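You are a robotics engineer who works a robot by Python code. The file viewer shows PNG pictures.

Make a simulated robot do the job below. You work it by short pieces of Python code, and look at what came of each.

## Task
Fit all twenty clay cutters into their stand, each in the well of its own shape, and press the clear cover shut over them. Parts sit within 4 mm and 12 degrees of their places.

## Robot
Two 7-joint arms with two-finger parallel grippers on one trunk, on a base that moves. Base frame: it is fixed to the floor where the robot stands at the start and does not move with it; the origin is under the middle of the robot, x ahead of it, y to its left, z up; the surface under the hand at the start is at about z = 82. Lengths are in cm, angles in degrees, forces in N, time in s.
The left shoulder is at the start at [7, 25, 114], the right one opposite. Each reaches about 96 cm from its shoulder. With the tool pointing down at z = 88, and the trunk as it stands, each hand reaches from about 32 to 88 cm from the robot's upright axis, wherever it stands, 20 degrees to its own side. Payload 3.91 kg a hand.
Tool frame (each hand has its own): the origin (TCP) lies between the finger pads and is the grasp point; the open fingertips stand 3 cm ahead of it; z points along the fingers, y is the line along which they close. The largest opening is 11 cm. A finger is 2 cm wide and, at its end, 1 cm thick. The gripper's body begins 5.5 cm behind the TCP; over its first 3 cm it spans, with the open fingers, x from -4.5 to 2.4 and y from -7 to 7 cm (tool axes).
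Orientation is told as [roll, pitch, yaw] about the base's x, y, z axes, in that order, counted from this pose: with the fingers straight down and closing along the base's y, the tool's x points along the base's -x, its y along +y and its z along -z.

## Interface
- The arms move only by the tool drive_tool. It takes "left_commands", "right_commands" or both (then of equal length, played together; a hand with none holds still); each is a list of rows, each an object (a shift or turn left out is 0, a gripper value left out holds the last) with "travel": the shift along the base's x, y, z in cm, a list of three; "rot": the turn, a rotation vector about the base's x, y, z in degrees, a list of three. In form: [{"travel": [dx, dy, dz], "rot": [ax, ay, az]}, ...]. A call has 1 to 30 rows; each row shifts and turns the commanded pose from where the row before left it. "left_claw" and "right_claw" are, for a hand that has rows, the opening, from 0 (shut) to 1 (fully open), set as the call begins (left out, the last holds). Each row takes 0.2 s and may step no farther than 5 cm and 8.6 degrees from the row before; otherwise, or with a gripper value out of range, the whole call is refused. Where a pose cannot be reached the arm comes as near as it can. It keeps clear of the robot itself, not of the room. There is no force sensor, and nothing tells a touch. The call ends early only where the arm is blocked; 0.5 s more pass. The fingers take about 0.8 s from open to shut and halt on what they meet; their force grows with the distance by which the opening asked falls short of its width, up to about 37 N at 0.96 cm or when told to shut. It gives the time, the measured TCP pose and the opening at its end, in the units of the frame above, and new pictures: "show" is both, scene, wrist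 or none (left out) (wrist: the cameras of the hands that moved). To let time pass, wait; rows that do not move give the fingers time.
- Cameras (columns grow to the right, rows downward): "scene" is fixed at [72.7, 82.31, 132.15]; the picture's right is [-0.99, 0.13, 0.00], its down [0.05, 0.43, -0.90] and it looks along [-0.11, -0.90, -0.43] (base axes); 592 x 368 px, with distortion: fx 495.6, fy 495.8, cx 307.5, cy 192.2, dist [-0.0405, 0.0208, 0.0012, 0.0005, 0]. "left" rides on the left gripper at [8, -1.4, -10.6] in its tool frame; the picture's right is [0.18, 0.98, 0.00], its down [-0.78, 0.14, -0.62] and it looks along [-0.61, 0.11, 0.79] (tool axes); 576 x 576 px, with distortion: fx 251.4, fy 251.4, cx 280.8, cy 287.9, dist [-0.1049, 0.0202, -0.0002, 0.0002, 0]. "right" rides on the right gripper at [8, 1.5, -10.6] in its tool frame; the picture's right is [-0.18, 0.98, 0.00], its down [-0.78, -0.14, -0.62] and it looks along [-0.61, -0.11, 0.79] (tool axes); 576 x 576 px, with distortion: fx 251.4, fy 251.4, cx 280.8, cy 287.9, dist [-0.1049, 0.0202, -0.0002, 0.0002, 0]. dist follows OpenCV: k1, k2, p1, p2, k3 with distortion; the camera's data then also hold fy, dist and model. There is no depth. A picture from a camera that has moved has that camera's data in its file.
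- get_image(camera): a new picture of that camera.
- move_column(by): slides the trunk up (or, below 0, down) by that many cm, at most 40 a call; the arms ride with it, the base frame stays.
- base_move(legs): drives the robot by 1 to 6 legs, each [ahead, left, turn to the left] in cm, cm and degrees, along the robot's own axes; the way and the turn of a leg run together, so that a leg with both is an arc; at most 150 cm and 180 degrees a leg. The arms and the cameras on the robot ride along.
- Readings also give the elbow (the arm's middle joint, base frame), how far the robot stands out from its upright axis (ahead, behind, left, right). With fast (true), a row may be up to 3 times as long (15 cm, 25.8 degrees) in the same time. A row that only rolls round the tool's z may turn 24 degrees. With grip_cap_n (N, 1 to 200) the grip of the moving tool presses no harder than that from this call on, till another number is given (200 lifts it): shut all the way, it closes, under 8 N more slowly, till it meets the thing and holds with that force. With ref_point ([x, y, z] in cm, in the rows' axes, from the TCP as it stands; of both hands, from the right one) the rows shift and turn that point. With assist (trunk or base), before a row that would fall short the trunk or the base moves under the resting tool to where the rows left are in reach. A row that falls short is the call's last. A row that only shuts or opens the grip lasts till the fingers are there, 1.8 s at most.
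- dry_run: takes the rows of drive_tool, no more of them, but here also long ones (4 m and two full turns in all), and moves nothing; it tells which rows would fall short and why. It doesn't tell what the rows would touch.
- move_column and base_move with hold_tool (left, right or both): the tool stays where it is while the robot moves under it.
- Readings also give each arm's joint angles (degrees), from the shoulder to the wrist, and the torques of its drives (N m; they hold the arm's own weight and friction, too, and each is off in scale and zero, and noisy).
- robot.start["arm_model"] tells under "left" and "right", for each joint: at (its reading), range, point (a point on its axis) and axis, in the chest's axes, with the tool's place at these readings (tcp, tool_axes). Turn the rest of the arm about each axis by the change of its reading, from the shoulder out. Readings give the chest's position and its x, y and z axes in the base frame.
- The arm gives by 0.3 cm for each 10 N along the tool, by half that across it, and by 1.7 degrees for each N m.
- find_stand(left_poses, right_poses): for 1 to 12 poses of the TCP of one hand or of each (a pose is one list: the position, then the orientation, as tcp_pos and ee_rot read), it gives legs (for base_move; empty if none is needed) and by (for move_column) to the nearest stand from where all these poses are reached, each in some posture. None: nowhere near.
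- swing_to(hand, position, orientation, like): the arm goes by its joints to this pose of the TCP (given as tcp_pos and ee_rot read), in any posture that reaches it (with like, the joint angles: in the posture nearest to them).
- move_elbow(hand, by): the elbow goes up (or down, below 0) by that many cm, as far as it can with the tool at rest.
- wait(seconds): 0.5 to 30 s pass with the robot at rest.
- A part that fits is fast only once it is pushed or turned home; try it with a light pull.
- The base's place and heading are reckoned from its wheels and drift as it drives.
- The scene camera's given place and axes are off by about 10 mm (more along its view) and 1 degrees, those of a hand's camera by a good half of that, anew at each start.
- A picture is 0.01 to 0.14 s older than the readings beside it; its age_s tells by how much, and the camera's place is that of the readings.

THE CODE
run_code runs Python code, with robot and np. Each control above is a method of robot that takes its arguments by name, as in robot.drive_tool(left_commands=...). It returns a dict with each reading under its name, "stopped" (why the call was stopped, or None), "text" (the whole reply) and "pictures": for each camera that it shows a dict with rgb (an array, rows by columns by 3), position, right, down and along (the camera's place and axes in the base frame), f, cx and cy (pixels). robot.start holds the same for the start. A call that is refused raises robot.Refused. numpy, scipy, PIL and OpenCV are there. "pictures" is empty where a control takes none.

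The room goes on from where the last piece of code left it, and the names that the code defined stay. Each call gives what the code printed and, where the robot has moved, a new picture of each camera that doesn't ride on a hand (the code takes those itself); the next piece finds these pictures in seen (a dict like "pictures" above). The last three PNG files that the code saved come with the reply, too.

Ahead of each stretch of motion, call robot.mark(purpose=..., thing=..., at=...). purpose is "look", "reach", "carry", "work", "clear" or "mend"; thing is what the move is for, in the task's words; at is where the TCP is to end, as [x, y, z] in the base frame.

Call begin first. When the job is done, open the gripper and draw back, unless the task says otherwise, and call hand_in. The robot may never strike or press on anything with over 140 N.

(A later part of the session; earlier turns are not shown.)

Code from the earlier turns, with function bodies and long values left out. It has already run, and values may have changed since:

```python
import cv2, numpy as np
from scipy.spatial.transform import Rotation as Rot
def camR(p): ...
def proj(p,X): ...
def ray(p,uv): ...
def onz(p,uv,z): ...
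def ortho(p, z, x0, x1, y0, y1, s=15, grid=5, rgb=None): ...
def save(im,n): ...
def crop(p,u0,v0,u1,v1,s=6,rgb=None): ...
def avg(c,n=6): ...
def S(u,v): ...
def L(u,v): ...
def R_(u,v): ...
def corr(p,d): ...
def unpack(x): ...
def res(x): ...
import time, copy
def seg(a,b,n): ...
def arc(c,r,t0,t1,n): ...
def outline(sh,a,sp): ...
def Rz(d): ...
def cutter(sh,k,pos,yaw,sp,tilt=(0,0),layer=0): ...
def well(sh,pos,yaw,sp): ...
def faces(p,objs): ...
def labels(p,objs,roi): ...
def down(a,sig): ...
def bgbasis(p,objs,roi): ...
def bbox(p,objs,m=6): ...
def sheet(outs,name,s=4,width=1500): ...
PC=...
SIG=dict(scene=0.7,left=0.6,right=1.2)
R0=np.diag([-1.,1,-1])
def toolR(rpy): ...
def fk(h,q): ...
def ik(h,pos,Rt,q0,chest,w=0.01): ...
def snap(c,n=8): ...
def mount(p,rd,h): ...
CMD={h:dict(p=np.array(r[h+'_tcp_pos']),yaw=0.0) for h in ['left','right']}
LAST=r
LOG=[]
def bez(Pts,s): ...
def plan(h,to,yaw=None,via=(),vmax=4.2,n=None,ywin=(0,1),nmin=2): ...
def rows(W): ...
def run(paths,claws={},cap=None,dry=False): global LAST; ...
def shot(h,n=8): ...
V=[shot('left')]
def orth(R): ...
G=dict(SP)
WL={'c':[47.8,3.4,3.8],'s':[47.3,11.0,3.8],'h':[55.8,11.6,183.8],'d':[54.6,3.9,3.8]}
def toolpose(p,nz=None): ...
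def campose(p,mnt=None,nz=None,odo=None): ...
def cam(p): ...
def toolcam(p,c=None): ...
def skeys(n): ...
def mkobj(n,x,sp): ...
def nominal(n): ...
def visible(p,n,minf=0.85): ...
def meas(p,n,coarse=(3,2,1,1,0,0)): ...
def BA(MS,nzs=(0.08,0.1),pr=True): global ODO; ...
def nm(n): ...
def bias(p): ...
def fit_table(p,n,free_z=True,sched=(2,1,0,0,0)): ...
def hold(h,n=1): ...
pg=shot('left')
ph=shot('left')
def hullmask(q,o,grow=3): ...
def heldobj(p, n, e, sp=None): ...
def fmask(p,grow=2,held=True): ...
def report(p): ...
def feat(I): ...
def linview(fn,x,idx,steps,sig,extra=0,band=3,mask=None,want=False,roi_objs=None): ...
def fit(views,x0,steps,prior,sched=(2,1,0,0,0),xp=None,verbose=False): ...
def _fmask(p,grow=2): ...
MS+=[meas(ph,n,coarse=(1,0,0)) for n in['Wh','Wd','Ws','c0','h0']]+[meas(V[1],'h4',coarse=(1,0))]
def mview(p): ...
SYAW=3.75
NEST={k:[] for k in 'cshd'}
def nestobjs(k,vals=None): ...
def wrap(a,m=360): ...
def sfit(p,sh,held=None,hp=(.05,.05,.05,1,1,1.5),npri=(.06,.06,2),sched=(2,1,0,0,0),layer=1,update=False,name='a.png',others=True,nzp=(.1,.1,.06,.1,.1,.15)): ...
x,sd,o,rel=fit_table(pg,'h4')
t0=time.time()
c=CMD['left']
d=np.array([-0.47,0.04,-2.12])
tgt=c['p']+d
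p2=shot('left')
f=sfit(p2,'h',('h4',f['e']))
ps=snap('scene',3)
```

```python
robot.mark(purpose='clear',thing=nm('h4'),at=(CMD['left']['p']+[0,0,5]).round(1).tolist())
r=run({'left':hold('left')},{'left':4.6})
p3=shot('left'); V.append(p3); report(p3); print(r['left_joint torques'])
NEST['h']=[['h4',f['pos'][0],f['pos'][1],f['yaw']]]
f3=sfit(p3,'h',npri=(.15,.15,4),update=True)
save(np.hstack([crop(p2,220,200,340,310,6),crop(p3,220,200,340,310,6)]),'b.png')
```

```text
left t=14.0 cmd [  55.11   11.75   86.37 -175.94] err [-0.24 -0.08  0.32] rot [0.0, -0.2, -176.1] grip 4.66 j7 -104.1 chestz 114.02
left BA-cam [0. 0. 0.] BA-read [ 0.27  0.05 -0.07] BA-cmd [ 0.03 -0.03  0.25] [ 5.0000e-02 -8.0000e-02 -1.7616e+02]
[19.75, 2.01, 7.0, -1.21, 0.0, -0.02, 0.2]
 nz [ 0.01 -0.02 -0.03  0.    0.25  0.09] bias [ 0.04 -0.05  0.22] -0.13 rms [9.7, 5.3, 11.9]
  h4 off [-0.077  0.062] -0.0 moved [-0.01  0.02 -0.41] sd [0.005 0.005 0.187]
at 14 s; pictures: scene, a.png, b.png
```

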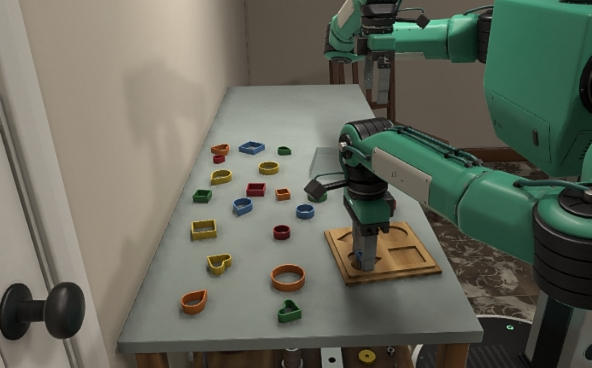

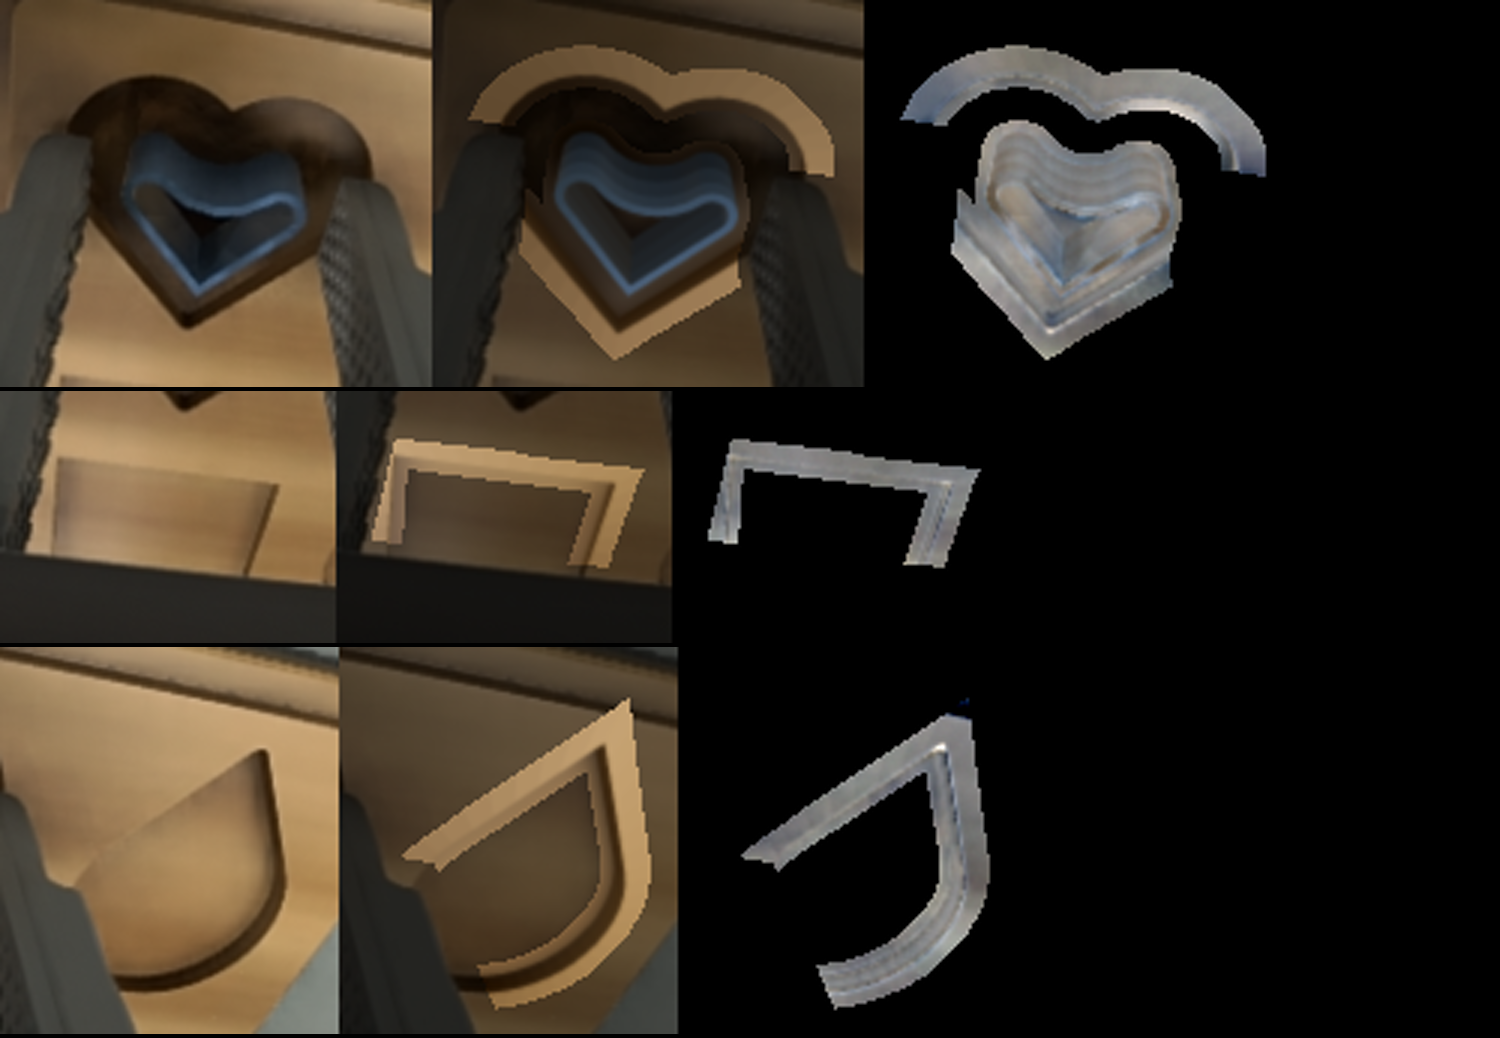

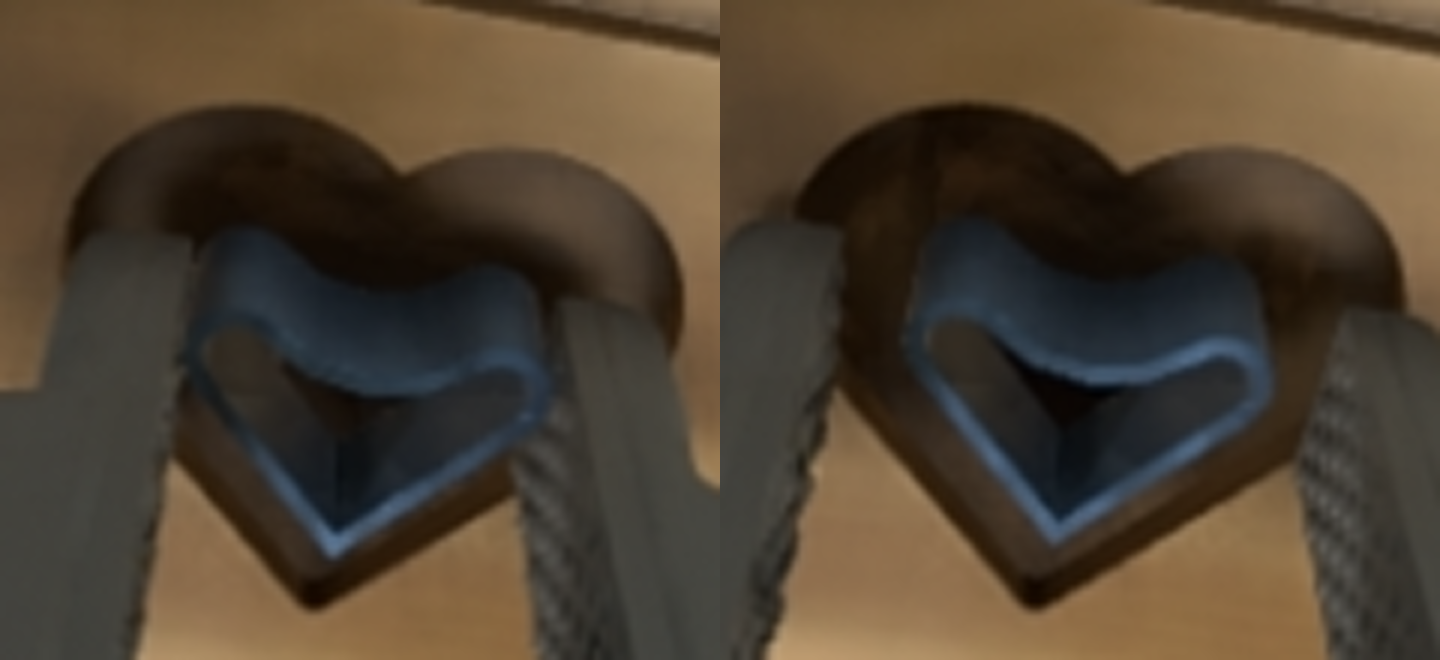

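```python
def width(n,phi):
    o=outline(n[0],int(n[1])*G['pitch'],G); u=np.array([np.cos(np.radians(phi)),np.sin(np.radians(phi))]); s=o@u
    return s.max()-s.min(),o[s.argmax()],o[s.argmin()]
def grip_point(n,yaw):
    # TCP (x,y) that centres the cutter between the pads for this tool yaw
    x,y,a=PC[n]; phi=yaw+90-a; w,A,B=width(n,phi)
    if n[0] in 'cs': g=np.zeros(2); w=width(n,0)[0]
    else:
        g=(A+B)/2
        if n[0]=='h' and abs(wrap(phi-90,180))<20: g=np.array([0.2,0])
    return np.array([x,y])+Rz(a)[:2,:2]@g,w
def arcpath(h,to,yaw,up=7,dn=7,ywin=(0.12,0.86),**kw):
    c=CMD[h]['p']; to=np.array(to,float); zt=max(c[2]+up,to[2]+dn) if up and dn else None
    via=[]
    if up: via+=[c+[0,0,up*.7],c+[0,0,up]]
    if dn: via+=[to+[0,0,dn],to+[0,0,dn*.7]]
    return plan(h,to,yaw,via=via,ywin=ywin,**kw)
BIAS={'left':np.array([-0.08,-0.12,0.02]),'right':np.array([0.05,-0.1,0.02])}
GZ=3.75
def reach(h,n,yaw,dz=0,claw='auto',up=7,dn=6,other=None,go=True):
    g,w=grip_point(n,yaw); to=np.r_[g,G['zt']+GZ+dz]-BIAS[h]
    W=arcpath(h,to,yaw,up,dn); paths={h:W}; paths.update(other or {})
    t=run(paths,dry=True); print(n,'width',round(w,2),'rows',len(W)-1,t)
    assert 'every row is in reach' in t
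    if not go: return W
    robot.mark(purpose='reach',thing=nm(n),at=(to-[0,0,dz]).round(1).tolist())
    run(paths,{} if claw is None else {h:w+2.2 if claw=='auto' else claw})
    p=shot(h); V.append(p); x,sd,o,rel=fit_table(p,n); print(' fit',x.round(2),'was',np.round(PC[n],2),'rel',rel.round(2),'rms',round(o[0]['rms'],1)); sheet(o,'b.png',3)
    save(crop(p,80,60,480,380,2),'a.png')
    return p,x,rel
p,x,rel=reach('left','h3',PC['h3'][2]-180)
```

```text
h3 width 3.95 rows 22 every row is in reach
left t=18.8 cmd [ 69.42  22.48  85.49 -25.19] err [-0.01 -0.02  0.08] rot [-0.3, 0.1, -25.3] grip 6.15 j7 18.4 chestz 114.11
 fit [ 69.59  22.36  81.74 154.58] was [ 69.52  22.28 154.81] rel [-0.17  0.02  3.83] rms 11.5
at 19 s; pictures: scene, b.png, a.png
```

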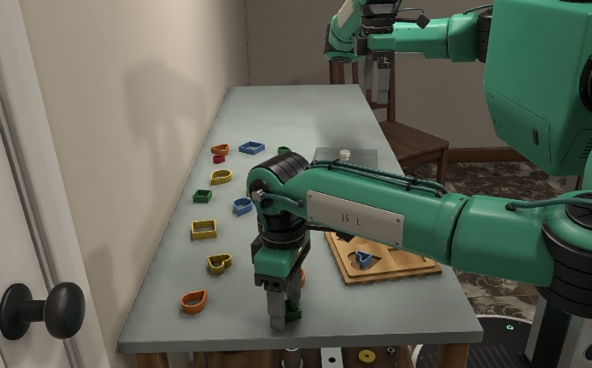

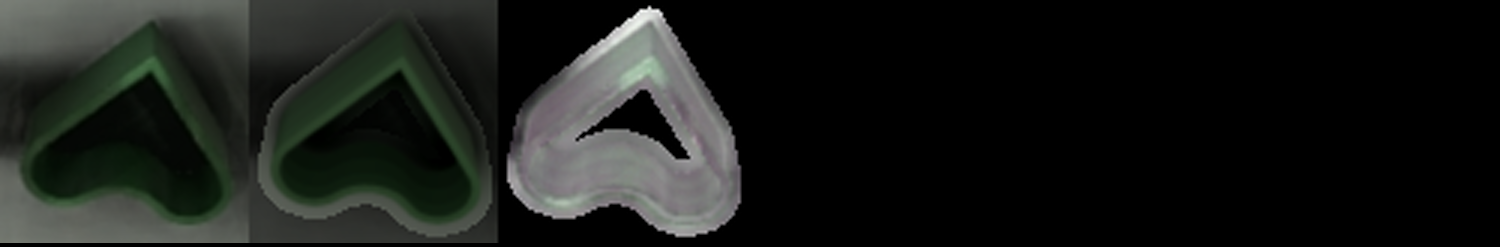

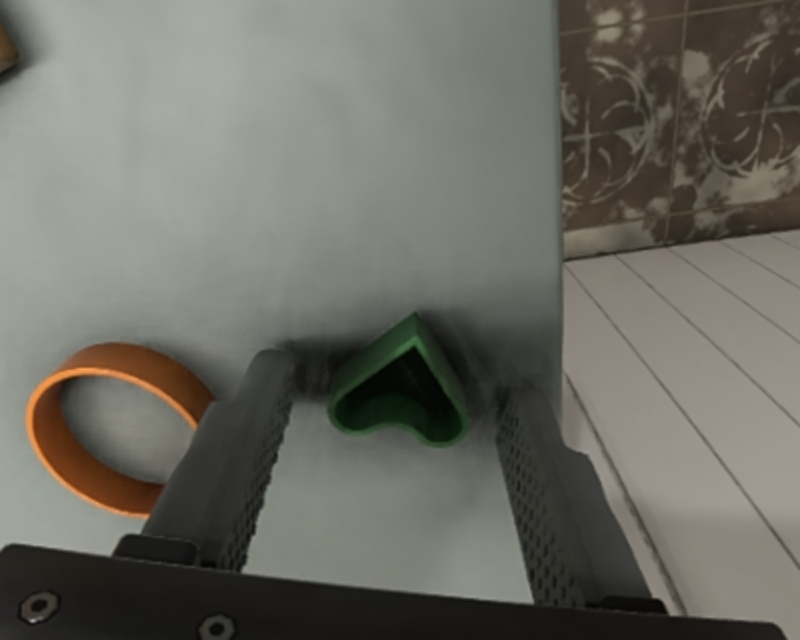

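```python
HELD={}
def fit_held(p,n,e,hp=(.15,.15,.04,1,1,5),sched=(2,1,0,0,0)):
    hp=np.array(hp,float)
    if n[0]=='c': hp[5]=1e-3
    def f(x): o=heldobj(p,n,x); o['layer']=0; return cam(p),[o]
    x,sd,o,_=fit([dict(fn=f,sig=SIG[p['cam']],mask=_fmask(p,1))],e,[.02,.02,.03,.8,.8,.6],hp,sched=sched)
    return x,sd,o
def grip(h,n,x,rel,cap=10):
    r=run({h:hold(h)},{h:0},cap=cap); p=shot(h); t,R=toolpose(p); ty=np.degrees(np.arctan2((R@R0)[1,0],(R@R0)[0,0]))
    ey=wrap(x[3]-ty,90 if n[0]=='s' else 360) if n[0]!='c' else 0
    lv=np.degrees(Rot.from_matrix((R@R0).T@Rz(ty)).as_rotvec())[:2]
    e,sd,o=fit_held(p,n,np.r_[rel,lv,ey]); print(' in hand',e.round(2),'sd',sd.round(2),'rms',round(o[0]['rms'],1))
    HELD[h]=dict(n=n,e=e,w=r[h+'_grip_width'],pg=p); p['held']=(n,e); return e
def aim(sh):
    w=np.array(WL[sh])
    if not NEST[sh]: return w
    v=np.array(NEST[sh][-1][1:]); v[2]=w[2]+wrap(v[2]-w[2],90 if sh=='s' else 360); return v
BIASW={'left':np.array([0.0,-0.1,0.1]),'right':np.array([0.0,-0.1,0.1])}
def carry(h,yaw_hint,gap=0.4,up=7,dn=4.5,other=None,bw=None):
    n,e=HELD[h]['n'],HELD[h]['e']; a=aim(n[0])
    yaw=yaw_hint if n[0]=='c' else yaw_hint+wrap(a[2]-e[5]-yaw_hint,90 if n[0]=='s' else 360)
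    z=G['zw']+(G['h']+gap if NEST[n[0]] else 1.2)
    to=np.r_[a[:2],z]-toolR([0,0,yaw])@e[:3]-(BIASW[h] if bw is None else np.array(bw))
    W=arcpath(h,to,yaw,up,dn,ywin=(0.05,0.88)); paths={h:W}; paths.update(other or {}); t=run(paths,dry=True); print('rows',len(W)-1,t); assert 'every row is in reach' in t
    robot.mark(purpose='carry',thing=nm(n),at=np.r_[to[:2],G['zw']+e[2]].round(1).tolist())
    run(paths); return look(h)
def look(h,p=None,**kw):
    if p is None: p=shot(h); V.append(p)
    H=HELD[h]; n=H['n']; f=sfit(p,n[0],(n,H['e']),**kw); f['p']=p; H['f']=f
    if NEST[n[0]]:
        v=f['nest'][-1]; f['d']=np.r_[v[:2]-f['pos'][:2],0 if n[0]=='c' else wrap(v[2]-f['yaw'],90 if n[0]=='s' else 360)]
        print('  to nest',f['d'].round(3),'gap',round(f['pos'][2]-G['zw']-G['h'],2))
    return f
e=grip('left','h3',x,rel)
assert abs(HELD['left']['w']-3.95)<0.25
f=carry('left',0)
save(crop(f['p'],200,170,360,320,6),'b.png')
```

```text
left t=20.8 cmd [ 69.42  22.48  85.49 -25.19] err [-0.02  0.01  0.11] rot [-0.2, 0.1, -25.3] grip 3.9 j7 18.6 chestz 114.1
 in hand [-1.0000e-01  1.0000e-02  3.7800e+00 -8.1000e-01  1.6800e+00  1.7908e+02] sd [0.02 0.01 0.02 0.27 0.3  0.16] rms 10.5
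rows 8 every row is in reach
left t=22.9 cmd [55.45 11.77 88.43  4.62] err [-0.   -0.02  0.07] rot [0.1, 0.0, 4.8] grip 3.9 j7 76.2 chestz 113.83
 nz [ 0.1  -0.13 -0.12  0.06 -0.25  0.01] bias [-0.06 -0.2   0.14] 0.13 rms [8.9, 4.2, 8.2, 8.7]
  h4 off [-0.1    0.074] 1.0 moved [-0.02  0.01  1.03] sd [0.01  0.01  0.424]
  held h3 e [-1.4000e-01  5.0000e-02  3.7600e+00  4.3000e-01  2.7000e-01  1.7932e+02] sd [0.02 0.01 0.02 0.24 0.27 0.15] off [-0.093  0.019  2.034] 0.3 lean [ 0.2 -0.7]
  to nest [-0.006  0.055  0.659] gap 0.46
at 23 s; pictures: scene, a.png, b.png
```

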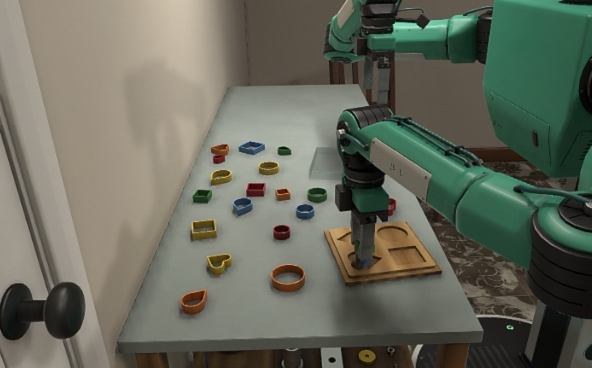

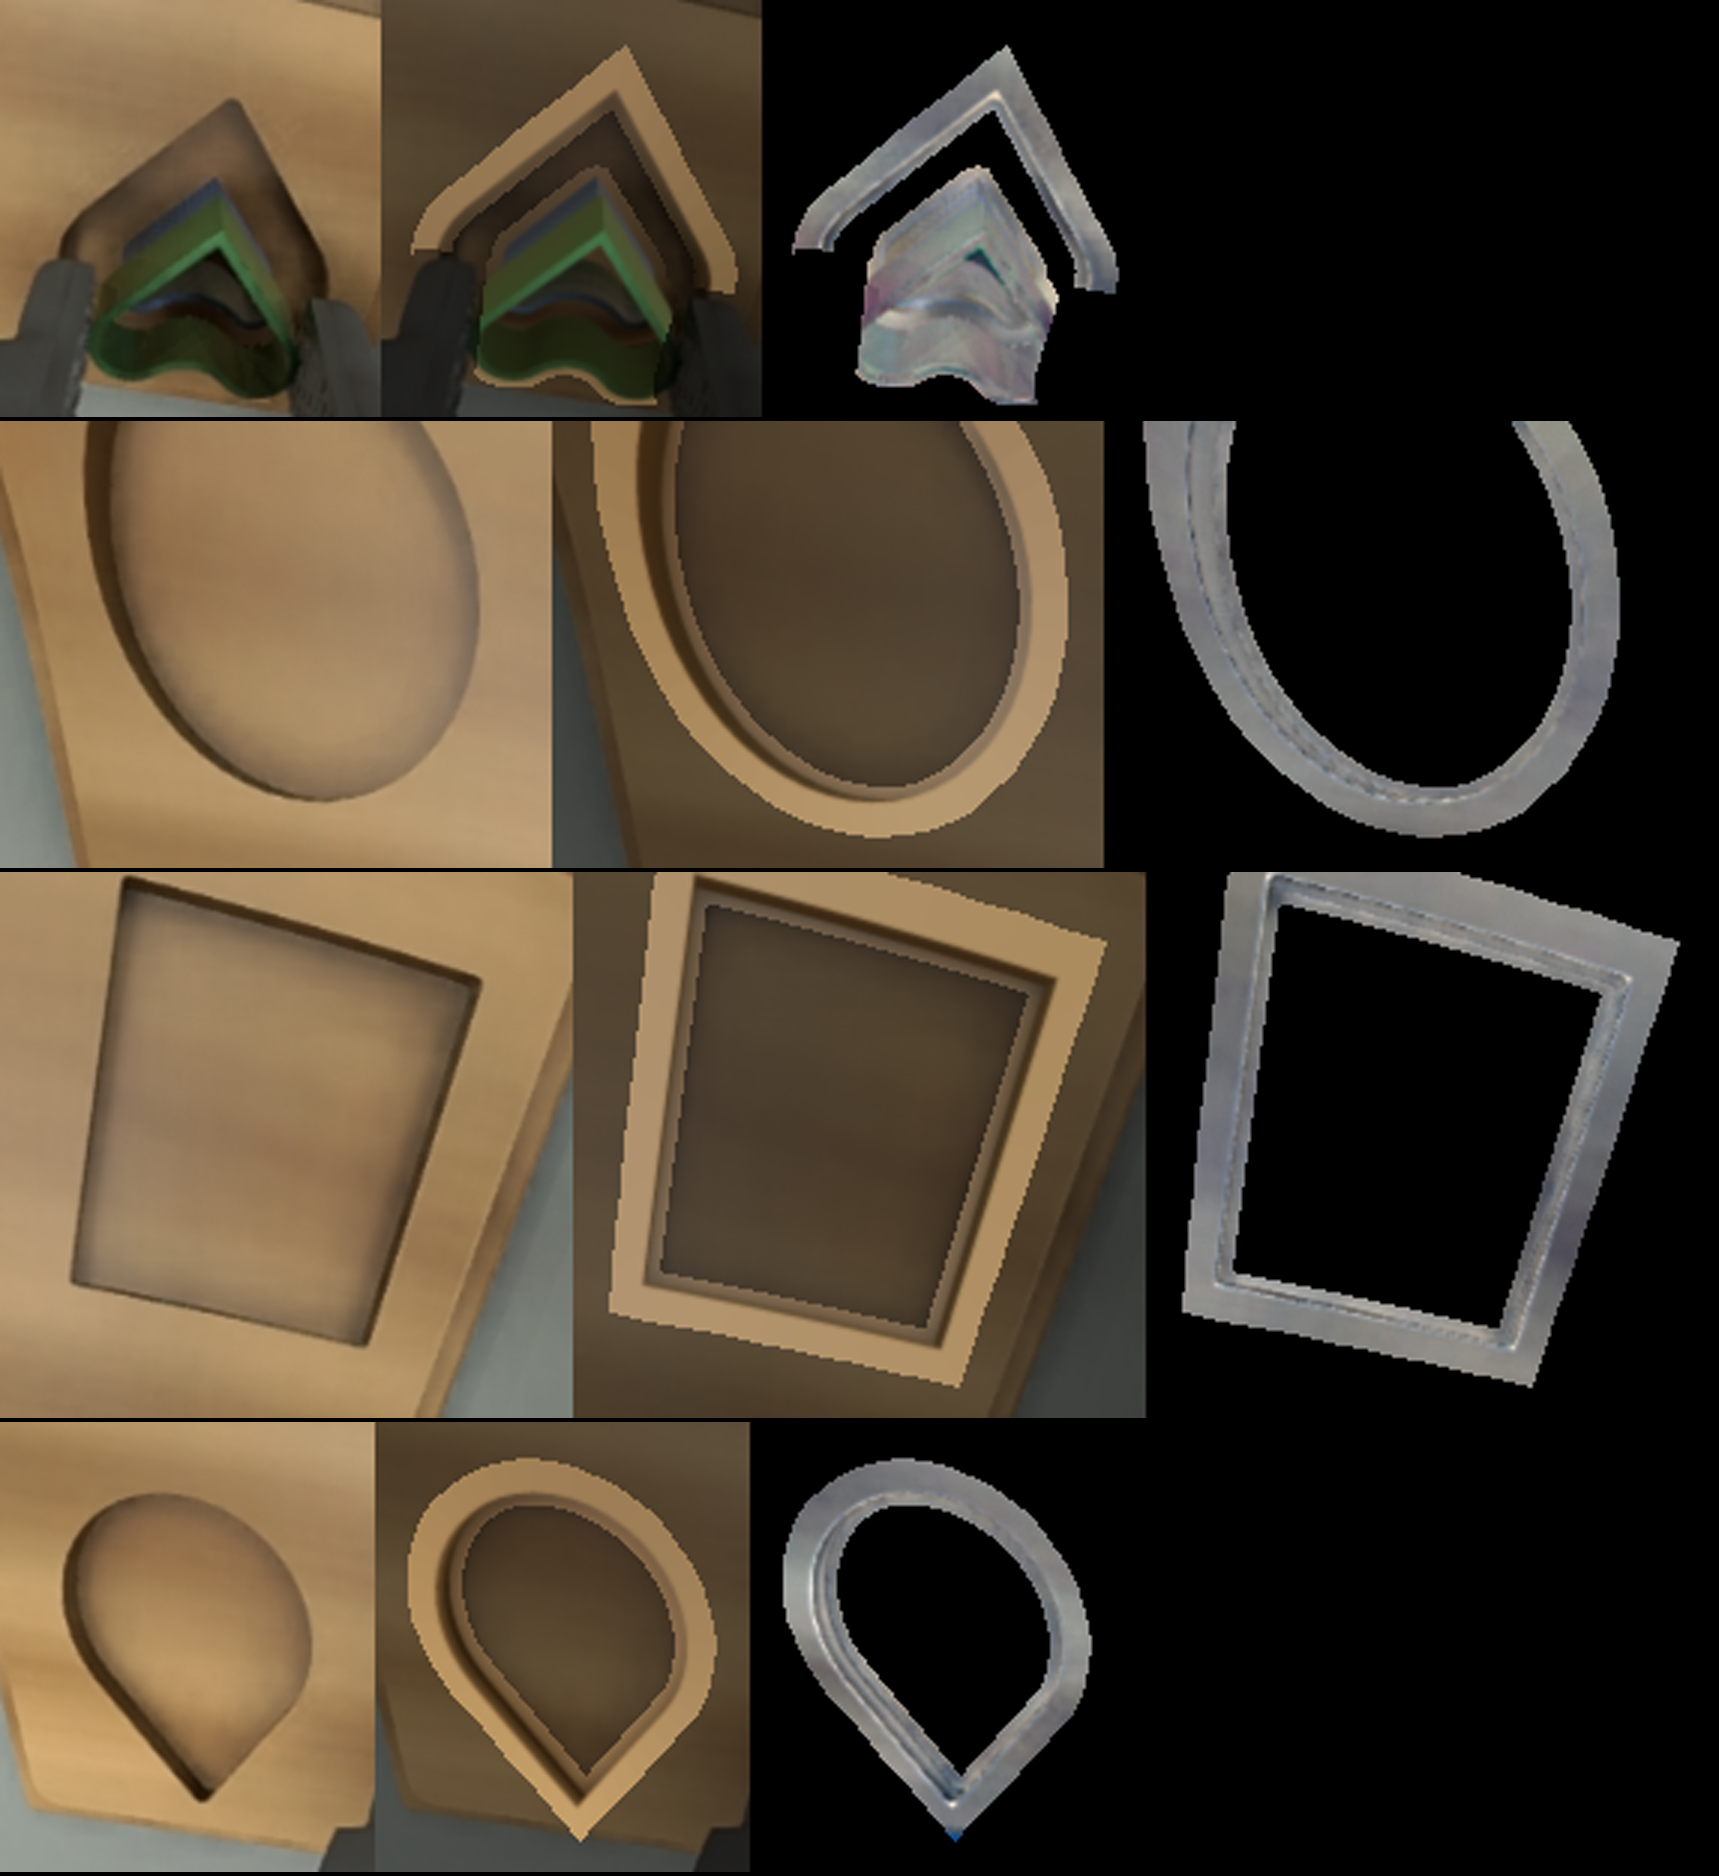

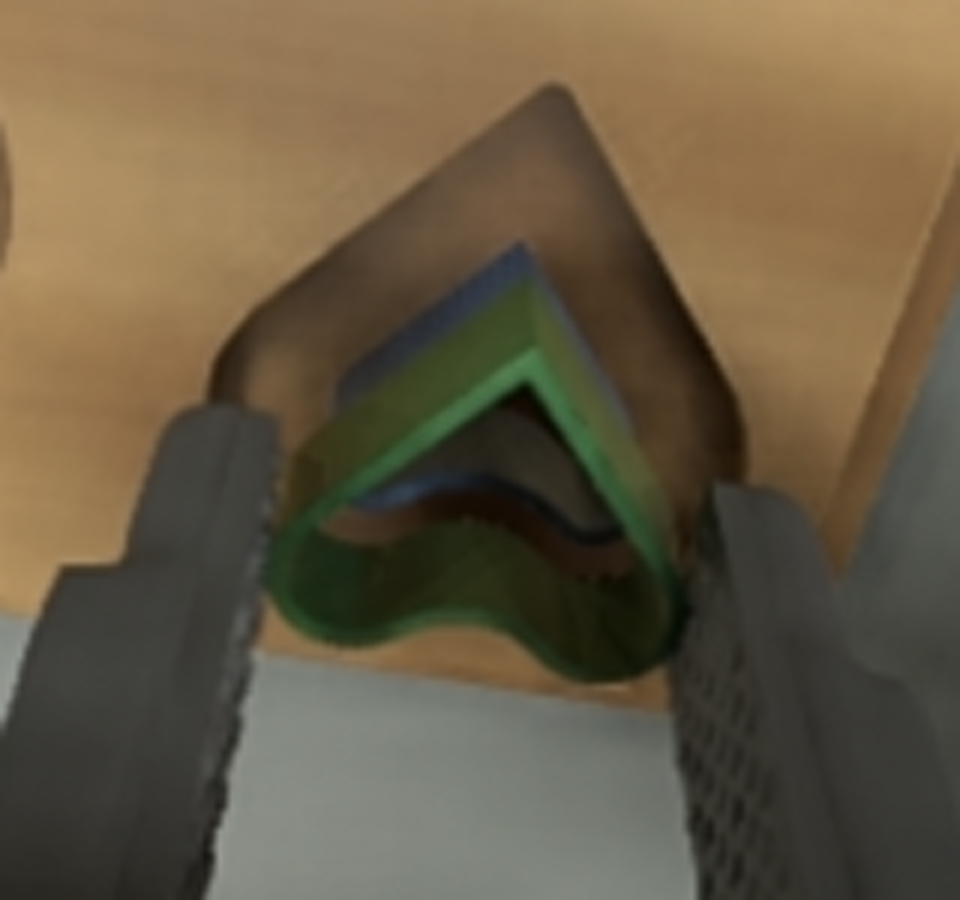

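```python
np.set_printoptions(suppress=True,linewidth=200)
def shift(h,d,dyaw=0,lead=0.25,nmin=4):
    c=CMD[h]; d=np.array(d,float); e=HELD[h]['e'] if h in HELD else np.zeros(6)
    d=d+(toolR([0,0,c['yaw']])-toolR([0,0,c['yaw']+dyaw]))@e[:3]
    r=run({h:plan(h,c['p']+d,c['yaw']+dyaw,via=[c['p']+d*[1,1,lead*.3],c['p']+d*[1,1,lead]],ywin=(0,0.6),nmin=nmin)}); print('  torq',r[h+'_joint torques']); return r
HELD['left']['e']=f['e']; NEST['h'][0][1:]=list((np.array(NEST['h'][0][1:])+f['nest'][0])/2)
print(LAST['left_joint torques'])
shift('left',[0,0.05,-1.1],0.3)
f=look('left',layer=0,hp=(.1,.05,.2,4,4,2))
save(crop(f['p'],200,170,360,320,6),'b.png'); sheet(f['o'][:1],'a.png',4)
```

```text
[20.35, 3.41, 7.51, -1.15, 0.0, 0.14, 0.11]
left t=24.0 cmd [55.45 11.82 87.33  4.92] err [-0.14 -0.12 -0.07] rot [0.1, 0.1, 4.7] grip 3.9 j7 75.9 chestz 113.83
  torq [20.7, 2.63, 7.64, -0.24, 0.01, -0.01, 0.24]
 nz [ 0.02 -0.03 -0.15  0.14 -0.26  0.02] bias [-0.04 -0.16 -0.02] -0.23 rms [7.8, 4.2, 8.8, 8.4]
  h4 off [-0.07   0.071] -0.0 moved [ 0.02  0.   -0.52] sd [0.009 0.01  0.405]
  held h3 e [ -0.1    0.09   3.73   1.67   0.59 179.82] sd [0.02 0.01 0.03 0.3  0.37 0.17] off [-0.108  0.152  0.806] 0.8 lean [ 0.6 -1.8]
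  to nest [ 0.038 -0.081 -0.819] gap -0.77
at 24 s; pictures: scene, b.png, a.png
```

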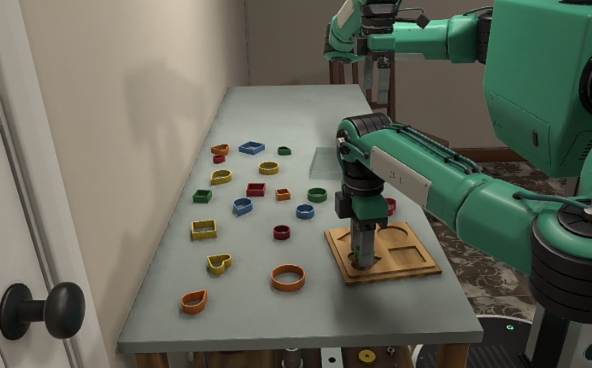

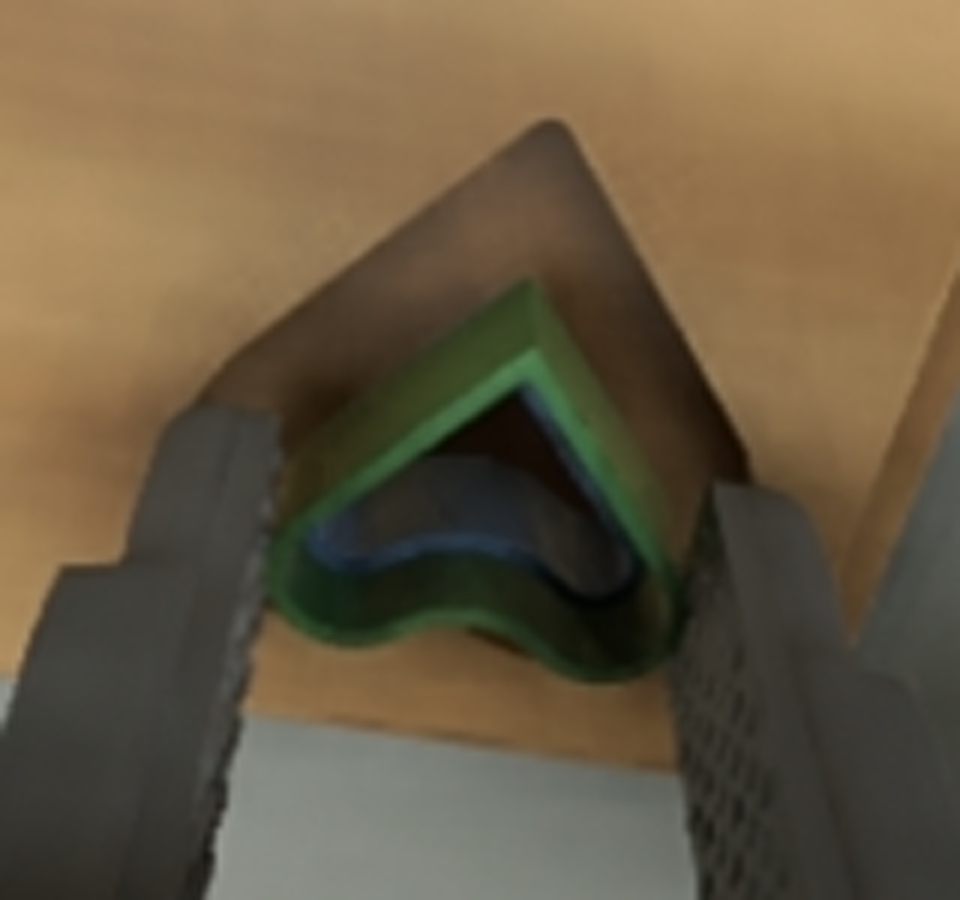

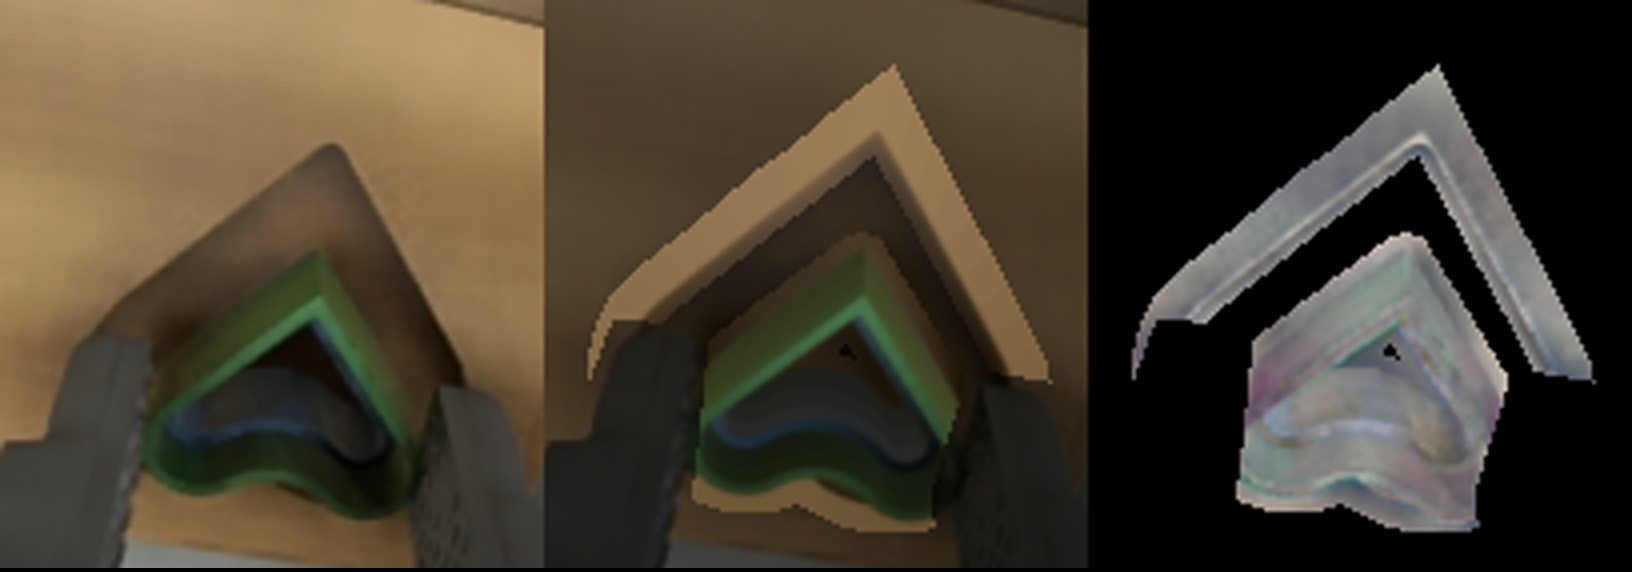

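```python
def release(h,extra=1.0):
    H=HELD.pop(h); n=H['n']; f=H['f']
    robot.mark(purpose='clear',thing=nm(n),at=(CMD[h]['p']+[0,0,5]).round(1).tolist())
    r=run({h:hold(h)},{h:H['w']+extra}); p=shot(h); V.append(p)
    ob=heldobj(p,n,H['e']); b=f['pos']+(CMD[h]['p']-f['p']['cmd']['p'])
    NEST[n[0]].append([n,b[0],b[1],f['yaw']+CMD[h]['yaw']-f['p']['cmd']['yaw'] if n[0]!='c' else 0]); PC.pop(n,None)
    npri=[(.05,.05,1.5)]*(len(NEST[n[0]])-1)+[(.12,.12,3)]
    g=sfit(p,n[0],npri=npri,update=True,name=None); sheet(g['o'][:1],'a.png',4); return g
shift('left',[0.07,-0.07,-0.76],-0.2)
g=release('left')
```

```text
left t=25.1 cmd [55.52 11.75 86.57  4.72] err [-0.02 -0.1   0.08] rot [0.1, 0.1, 4.7] grip 3.9 j7 75.8 chestz 113.83
  torq [20.8, 3.46, 7.55, -0.93, -0.1, 0.0, 0.2]
left t=25.7 cmd [55.52 11.75 86.57  4.72] err [-0.02 -0.06  0.09] rot [0.1, 0.1, 4.7] grip 4.92 j7 75.7 chestz 113.83
 nz [ 0.03 -0.06 -0.1  -0.02 -0.27  0.02] bias [-0.11 -0.21  0.  ] -0.05 rms [8.8, 4.2, 9.1, 9.0]
  h4 off [-0.074  0.004] 1.4 moved [ 0.01 -0.06  0.89] sd [0.003 0.003 0.126]
  h3 off [-0.083 -0.055] 0.7 moved [-0.04 -0.14  0.08] sd [0.005 0.004 0.143]
at 26 s; pictures: scene, a.png
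```

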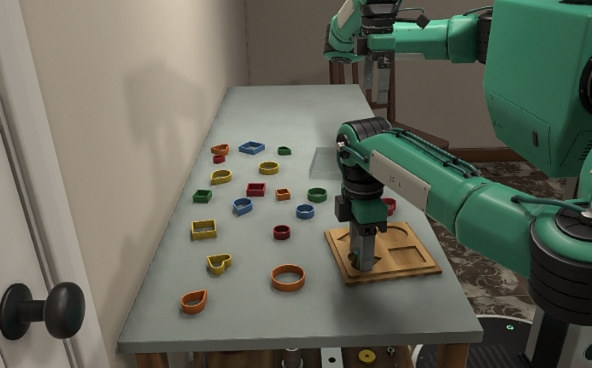

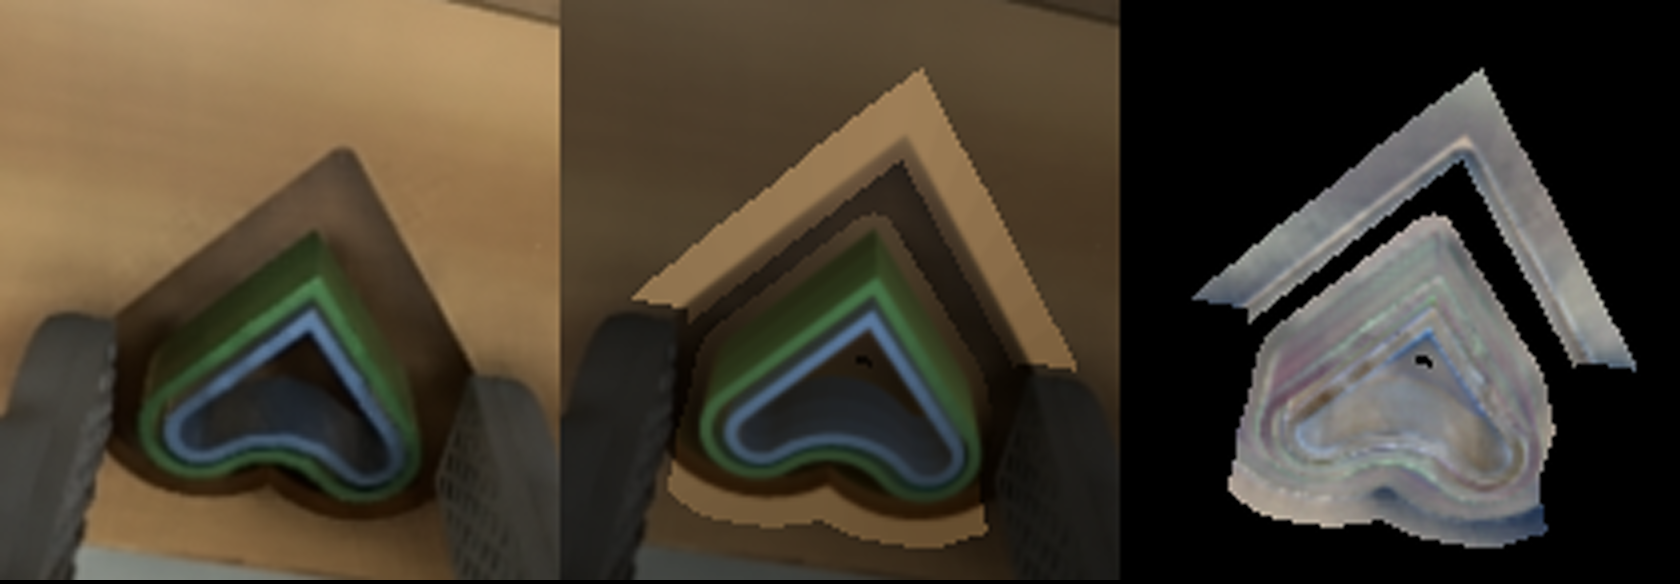

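```python
PC['h3']=[69.55,22.32,154.6]
def release(h,extra=1.0):
    H=HELD.pop(h); n=H['n']; f=H['f']
    robot.mark(purpose='clear',thing=nm(n),at=(CMD[h]['p']+[0,0,5]).round(1).tolist())
    r=run({h:hold(h)},{h:H['w']+extra}); p=shot(h); V.append(p)
    b=f['pos']+(CMD[h]['p']-f['p']['cmd']['p'])
    NEST[n[0]].append([n,b[0],b[1],f['yaw']+CMD[h]['yaw']-f['p']['cmd']['yaw'] if n[0]!='c' else 0])
    npri=[(.06,.06,1.5)]*(len(NEST[n[0]])-1)+[(.12,.12,3)]
    g=sfit(p,n[0],npri=npri,update=True,name=None); sheet(g['o'][:1],'a.png',4); return g
def reBA(pr=True):
    old=copy.deepcopy(WL); BA(MS,nzs=(0.09,0.12),pr=pr)
    for k in WL:
        WL[k][2]=SYAW+(180 if k=='h' else 0)
        for e in NEST[k]: e[1]+=WL[k][0]-old[k][0]; e[2]+=WL[k][1]-old[k][1]
print(len(V))
pa,pb=V[5],V[6]
new=[meas(pa,n,coarse=(1,0,0)) for n in['h3','c0']]+[meas(pb,n,coarse=(1,0,0)) for n in['Wc','Ws','Wd']]+[meas(V[4],n,coarse=(1,0,0)) for n in['Ws','Wd','c0']]
for m in new: print(m['n'],m['th'].round(2))
MS+=new; reBA()
```

```text
9
h3 [ 69.45  22.4   81.87   1.02   2.64 154.55   1.68   1.21   3.98   0.3    0.17   1.56]
c0 [ 68.45  13.91  81.76  -0.2   -0.03 -16.67   2.84   0.29   0.18   1.61]
Wc [47.53  3.55 82.76 -0.29 -0.33  3.75  2.78  0.17  0.59]
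Ws [47.05 11.1  82.85 -0.05  0.23  3.65  2.53  0.16  0.56]
Wd [54.27  3.98 82.81  0.63 -0.5   3.84  2.36  3.94  0.14  0.58]
Ws [46.98 11.08 82.75 -0.49 -1.21  4.1   2.55  0.18  0.52]
Wd [54.29  3.94 82.78  0.76 -0.68  4.08  2.36  3.95  0.19  0.56]
c0 [ 68.41  13.85  81.84   0.44   0.71 -16.67   2.87   0.29   0.18   1.53]
{'cr': '2.799±0.008', 'sa': '2.541±0.009', 'dr': '2.361±0.007', 'dL': '3.952±0.008', 'hr': '1.663±0.006', 'hc': '1.200±0.005', 'hL': '3.911±0.009', 'pitch': '0.295±0.001', 't': '0.165±0.003', 'h': '1.577±0.007', 'wc': '0.164±0.006', 'wd': '0.568±0.005', 'zt': '81.791±0.064', 'zw': '82.792±0.064'}
left [ 0.16 -0.4   1.17  0.31  0.36 -0.21] [0.04 0.04 0.06 0.08 0.11 0.11]
right [ 0.16 -0.33 -0.23  0.05  0.1  -0.66] [0.05 0.05 0.08 0.13 0.13 0.13]
scene [-0.01  0.03 -0.19  0.65  0.59 -0.53] [0.18 0.1  0.05 0.04 0.12 0.08]
odo [-0.05 -0.    0.05]
scene [ 0.  0. -0.  0. -0.  0.]
left [ 0.01 -0.   -0.01 -0.03  0.06 -0.02]
right [-0.01  0.    0.06  0.03 -0.04  0.04]
left [ 0.02  0.07 -0.03  0.1   0.05  0.01]
right [-0.04 -0.12  0.02 -0.03  0.04 -0.08]
left [-0.1   0.13 -0.01 -0.12  0.09 -0.  ]
left [ 0.07 -0.01  0.03 -0.27  0.    0.01]
left [-0.07  0.05  0.06  0.    0.02  0.03]
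left [-0.   -0.05 -0.01 -0.04 -0.01 -0.05]
left [ 0.1  -0.08 -0.14 -0.16 -0.05 -0.01]
left [ 0.02  0.01  0.   -0.05  0.19  0.04]
chi [('s', 'h4', 5.6), ('r', 'c4', 5.7), ('r', 'c2', 9.5), ('r', 'h3', 6.6), ('r', 'h0', 5.6), ('r', 'Wh', 5.7), ('r', 'c2', 8.7), ('r', 's2', 6.7), ('l', 'Wh', 7.5), ('l', 'c0', 5.7), ('l', 'c0', 5.6), ('l', 'c0', 7.5)] tips [ 0.1 -1.1 -0.1  0.8  0.  -0.  -0.8  1.6  0.5 -0.7  1.6  0.6 -0.2 -0.3 -0.5  0.2]
{'c': [47.51, 3.57, 3.75], 's': [47.04, 11.13, 3.72], 'h': [55.61, 11.64, 183.32], 'd': [54.28, 3.97, 3.77]}
at 26 s; pictures: none, as the robot has not moved
```

```python
p,x,rel=reach('left','h2',PC['h2'][2])
```

```text
h2 width 4.54 rows 10 every row is in reach
left t=28.1 cmd [ 79.98   8.35  85.52 -32.91] err [-0.01 -0.18  0.11] rot [-0.1, 0.0, -32.7] grip 6.71 j7 8.3 chestz 113.8
 fit [ 79.77   8.39  81.85 -31.9 ] was [ 79.73   8.33 -32.91] rel [ 0.29 -0.02  3.77] rms 11.9
at 28 s; pictures: scene, b.png, a.png
```

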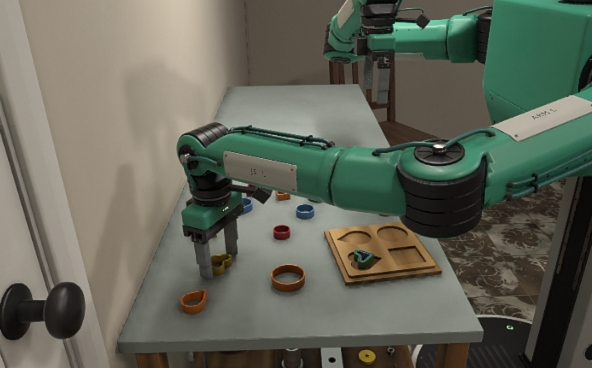

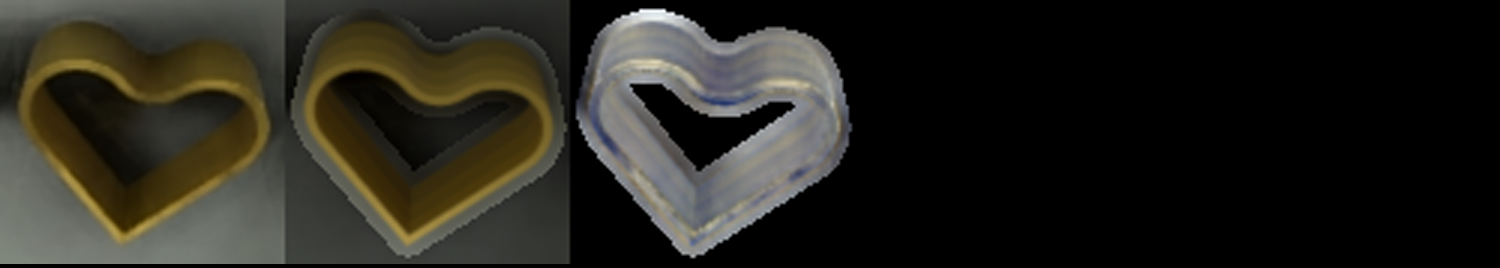

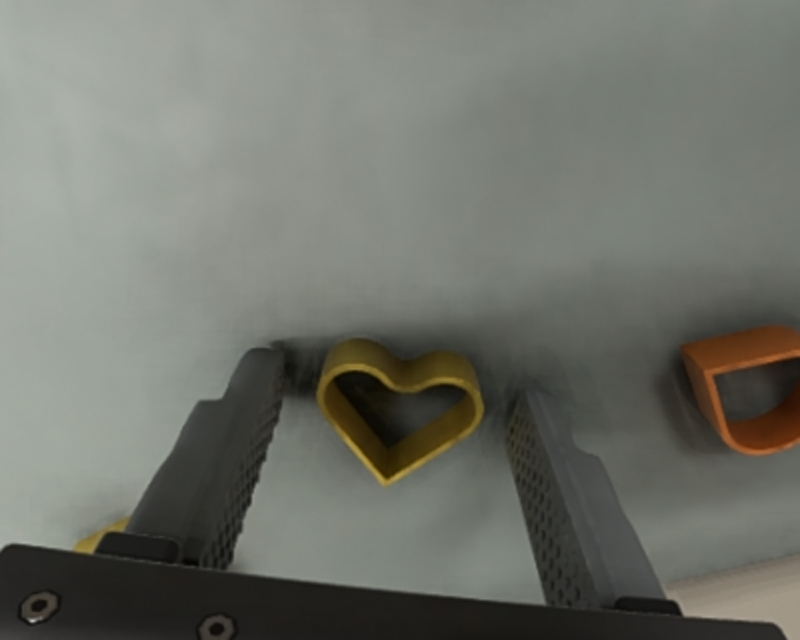

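```python
fit_held.__defaults__=((.15,.15,.04,.15,.25,5),(2,1,0,0,0))
d=list(sfit.__defaults__); d[1]=(.05,.04,.04,.15,.25,1.5); sfit.__defaults__=tuple(d)
def show(f):
    a=crop(f['p'],195,150,365,330,4); b=cv2.resize(f['o'][0]['img'],None,fx=3,fy=3,interpolation=cv2.INTER_CUBIC); H=max(a.shape[0],b.shape[0])
    save(np.hstack([np.pad(i,((0,H-i.shape[0]),(0,0),(0,0))) for i in(a,b)]),'a.png')
def look(h,p=None,**kw):
    if p is None: p=shot(h); V.append(p)
    H=HELD[h]; n=H['n']; f=sfit(p,n[0],(n,H['e']),name=None,**kw); f['p']=p; H['f']=f
    if NEST[n[0]]:
        v=f['nest'][-1]; f['d']=np.r_[v[:2]-f['pos'][:2],0 if n[0]=='c' else wrap(v[2]-f['yaw'],90 if n[0]=='s' else 360)]
        print('  to nest',f['d'].round(3),'gap',round(f['pos'][2]-G['zw']-G['h'],2))
    show(f); return f
e=grip('left','h2',x,rel)
assert abs(HELD['left']['w']-4.54)<0.25
f=carry('left',-176,bw=[0.05,-0.12,0.1])
```

```text
left t=30.5 cmd [ 79.98   8.35  85.52 -32.91] err [-0.06 -0.19  0.08] rot [-0.1, 0.1, -32.7] grip 4.56 j7 8.4 chestz 113.8
 in hand [ 0.31  0.02  3.74  0.11 -0.08  1.12] sd [0.01 0.   0.02 0.13 0.17 0.13] rms 12.6
rows 20 every row is in reach
left t=34.8 cmd [  55.17   11.71   88.4  -176.72] err [-0.07  0.04 -0.06] rot [-0.2, 0.0, -176.3] grip 4.56 j7 -103.8 chestz 113.97
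 nz [ 0.03 -0.11  0.06 -0.08 -0.04 -0.04] bias [ 0.02 -0.18  0.07] 0.26 rms [10.4, 7.2, 11.6]
  h4 off [-0.057  0.016] -1.2 moved [ 0.02  0.01 -2.54] sd [0.015 0.012 0.634]
  h3 off [-0.11  -0.038] 1.7 moved [-0.03  0.02  1.01] sd [0.013 0.012 0.428]
  held h2 e [ 0.37  0.02  3.66  0.16 -0.02  0.68] sd [0.01 0.   0.01 0.13 0.14 0.12] off [-0.055 -0.099  2.022] 0.5 lean [-0.1 -0. ]
  to nest [-0.055  0.062  1.187] gap 0.45
at 35 s; pictures: scene, a.png
```

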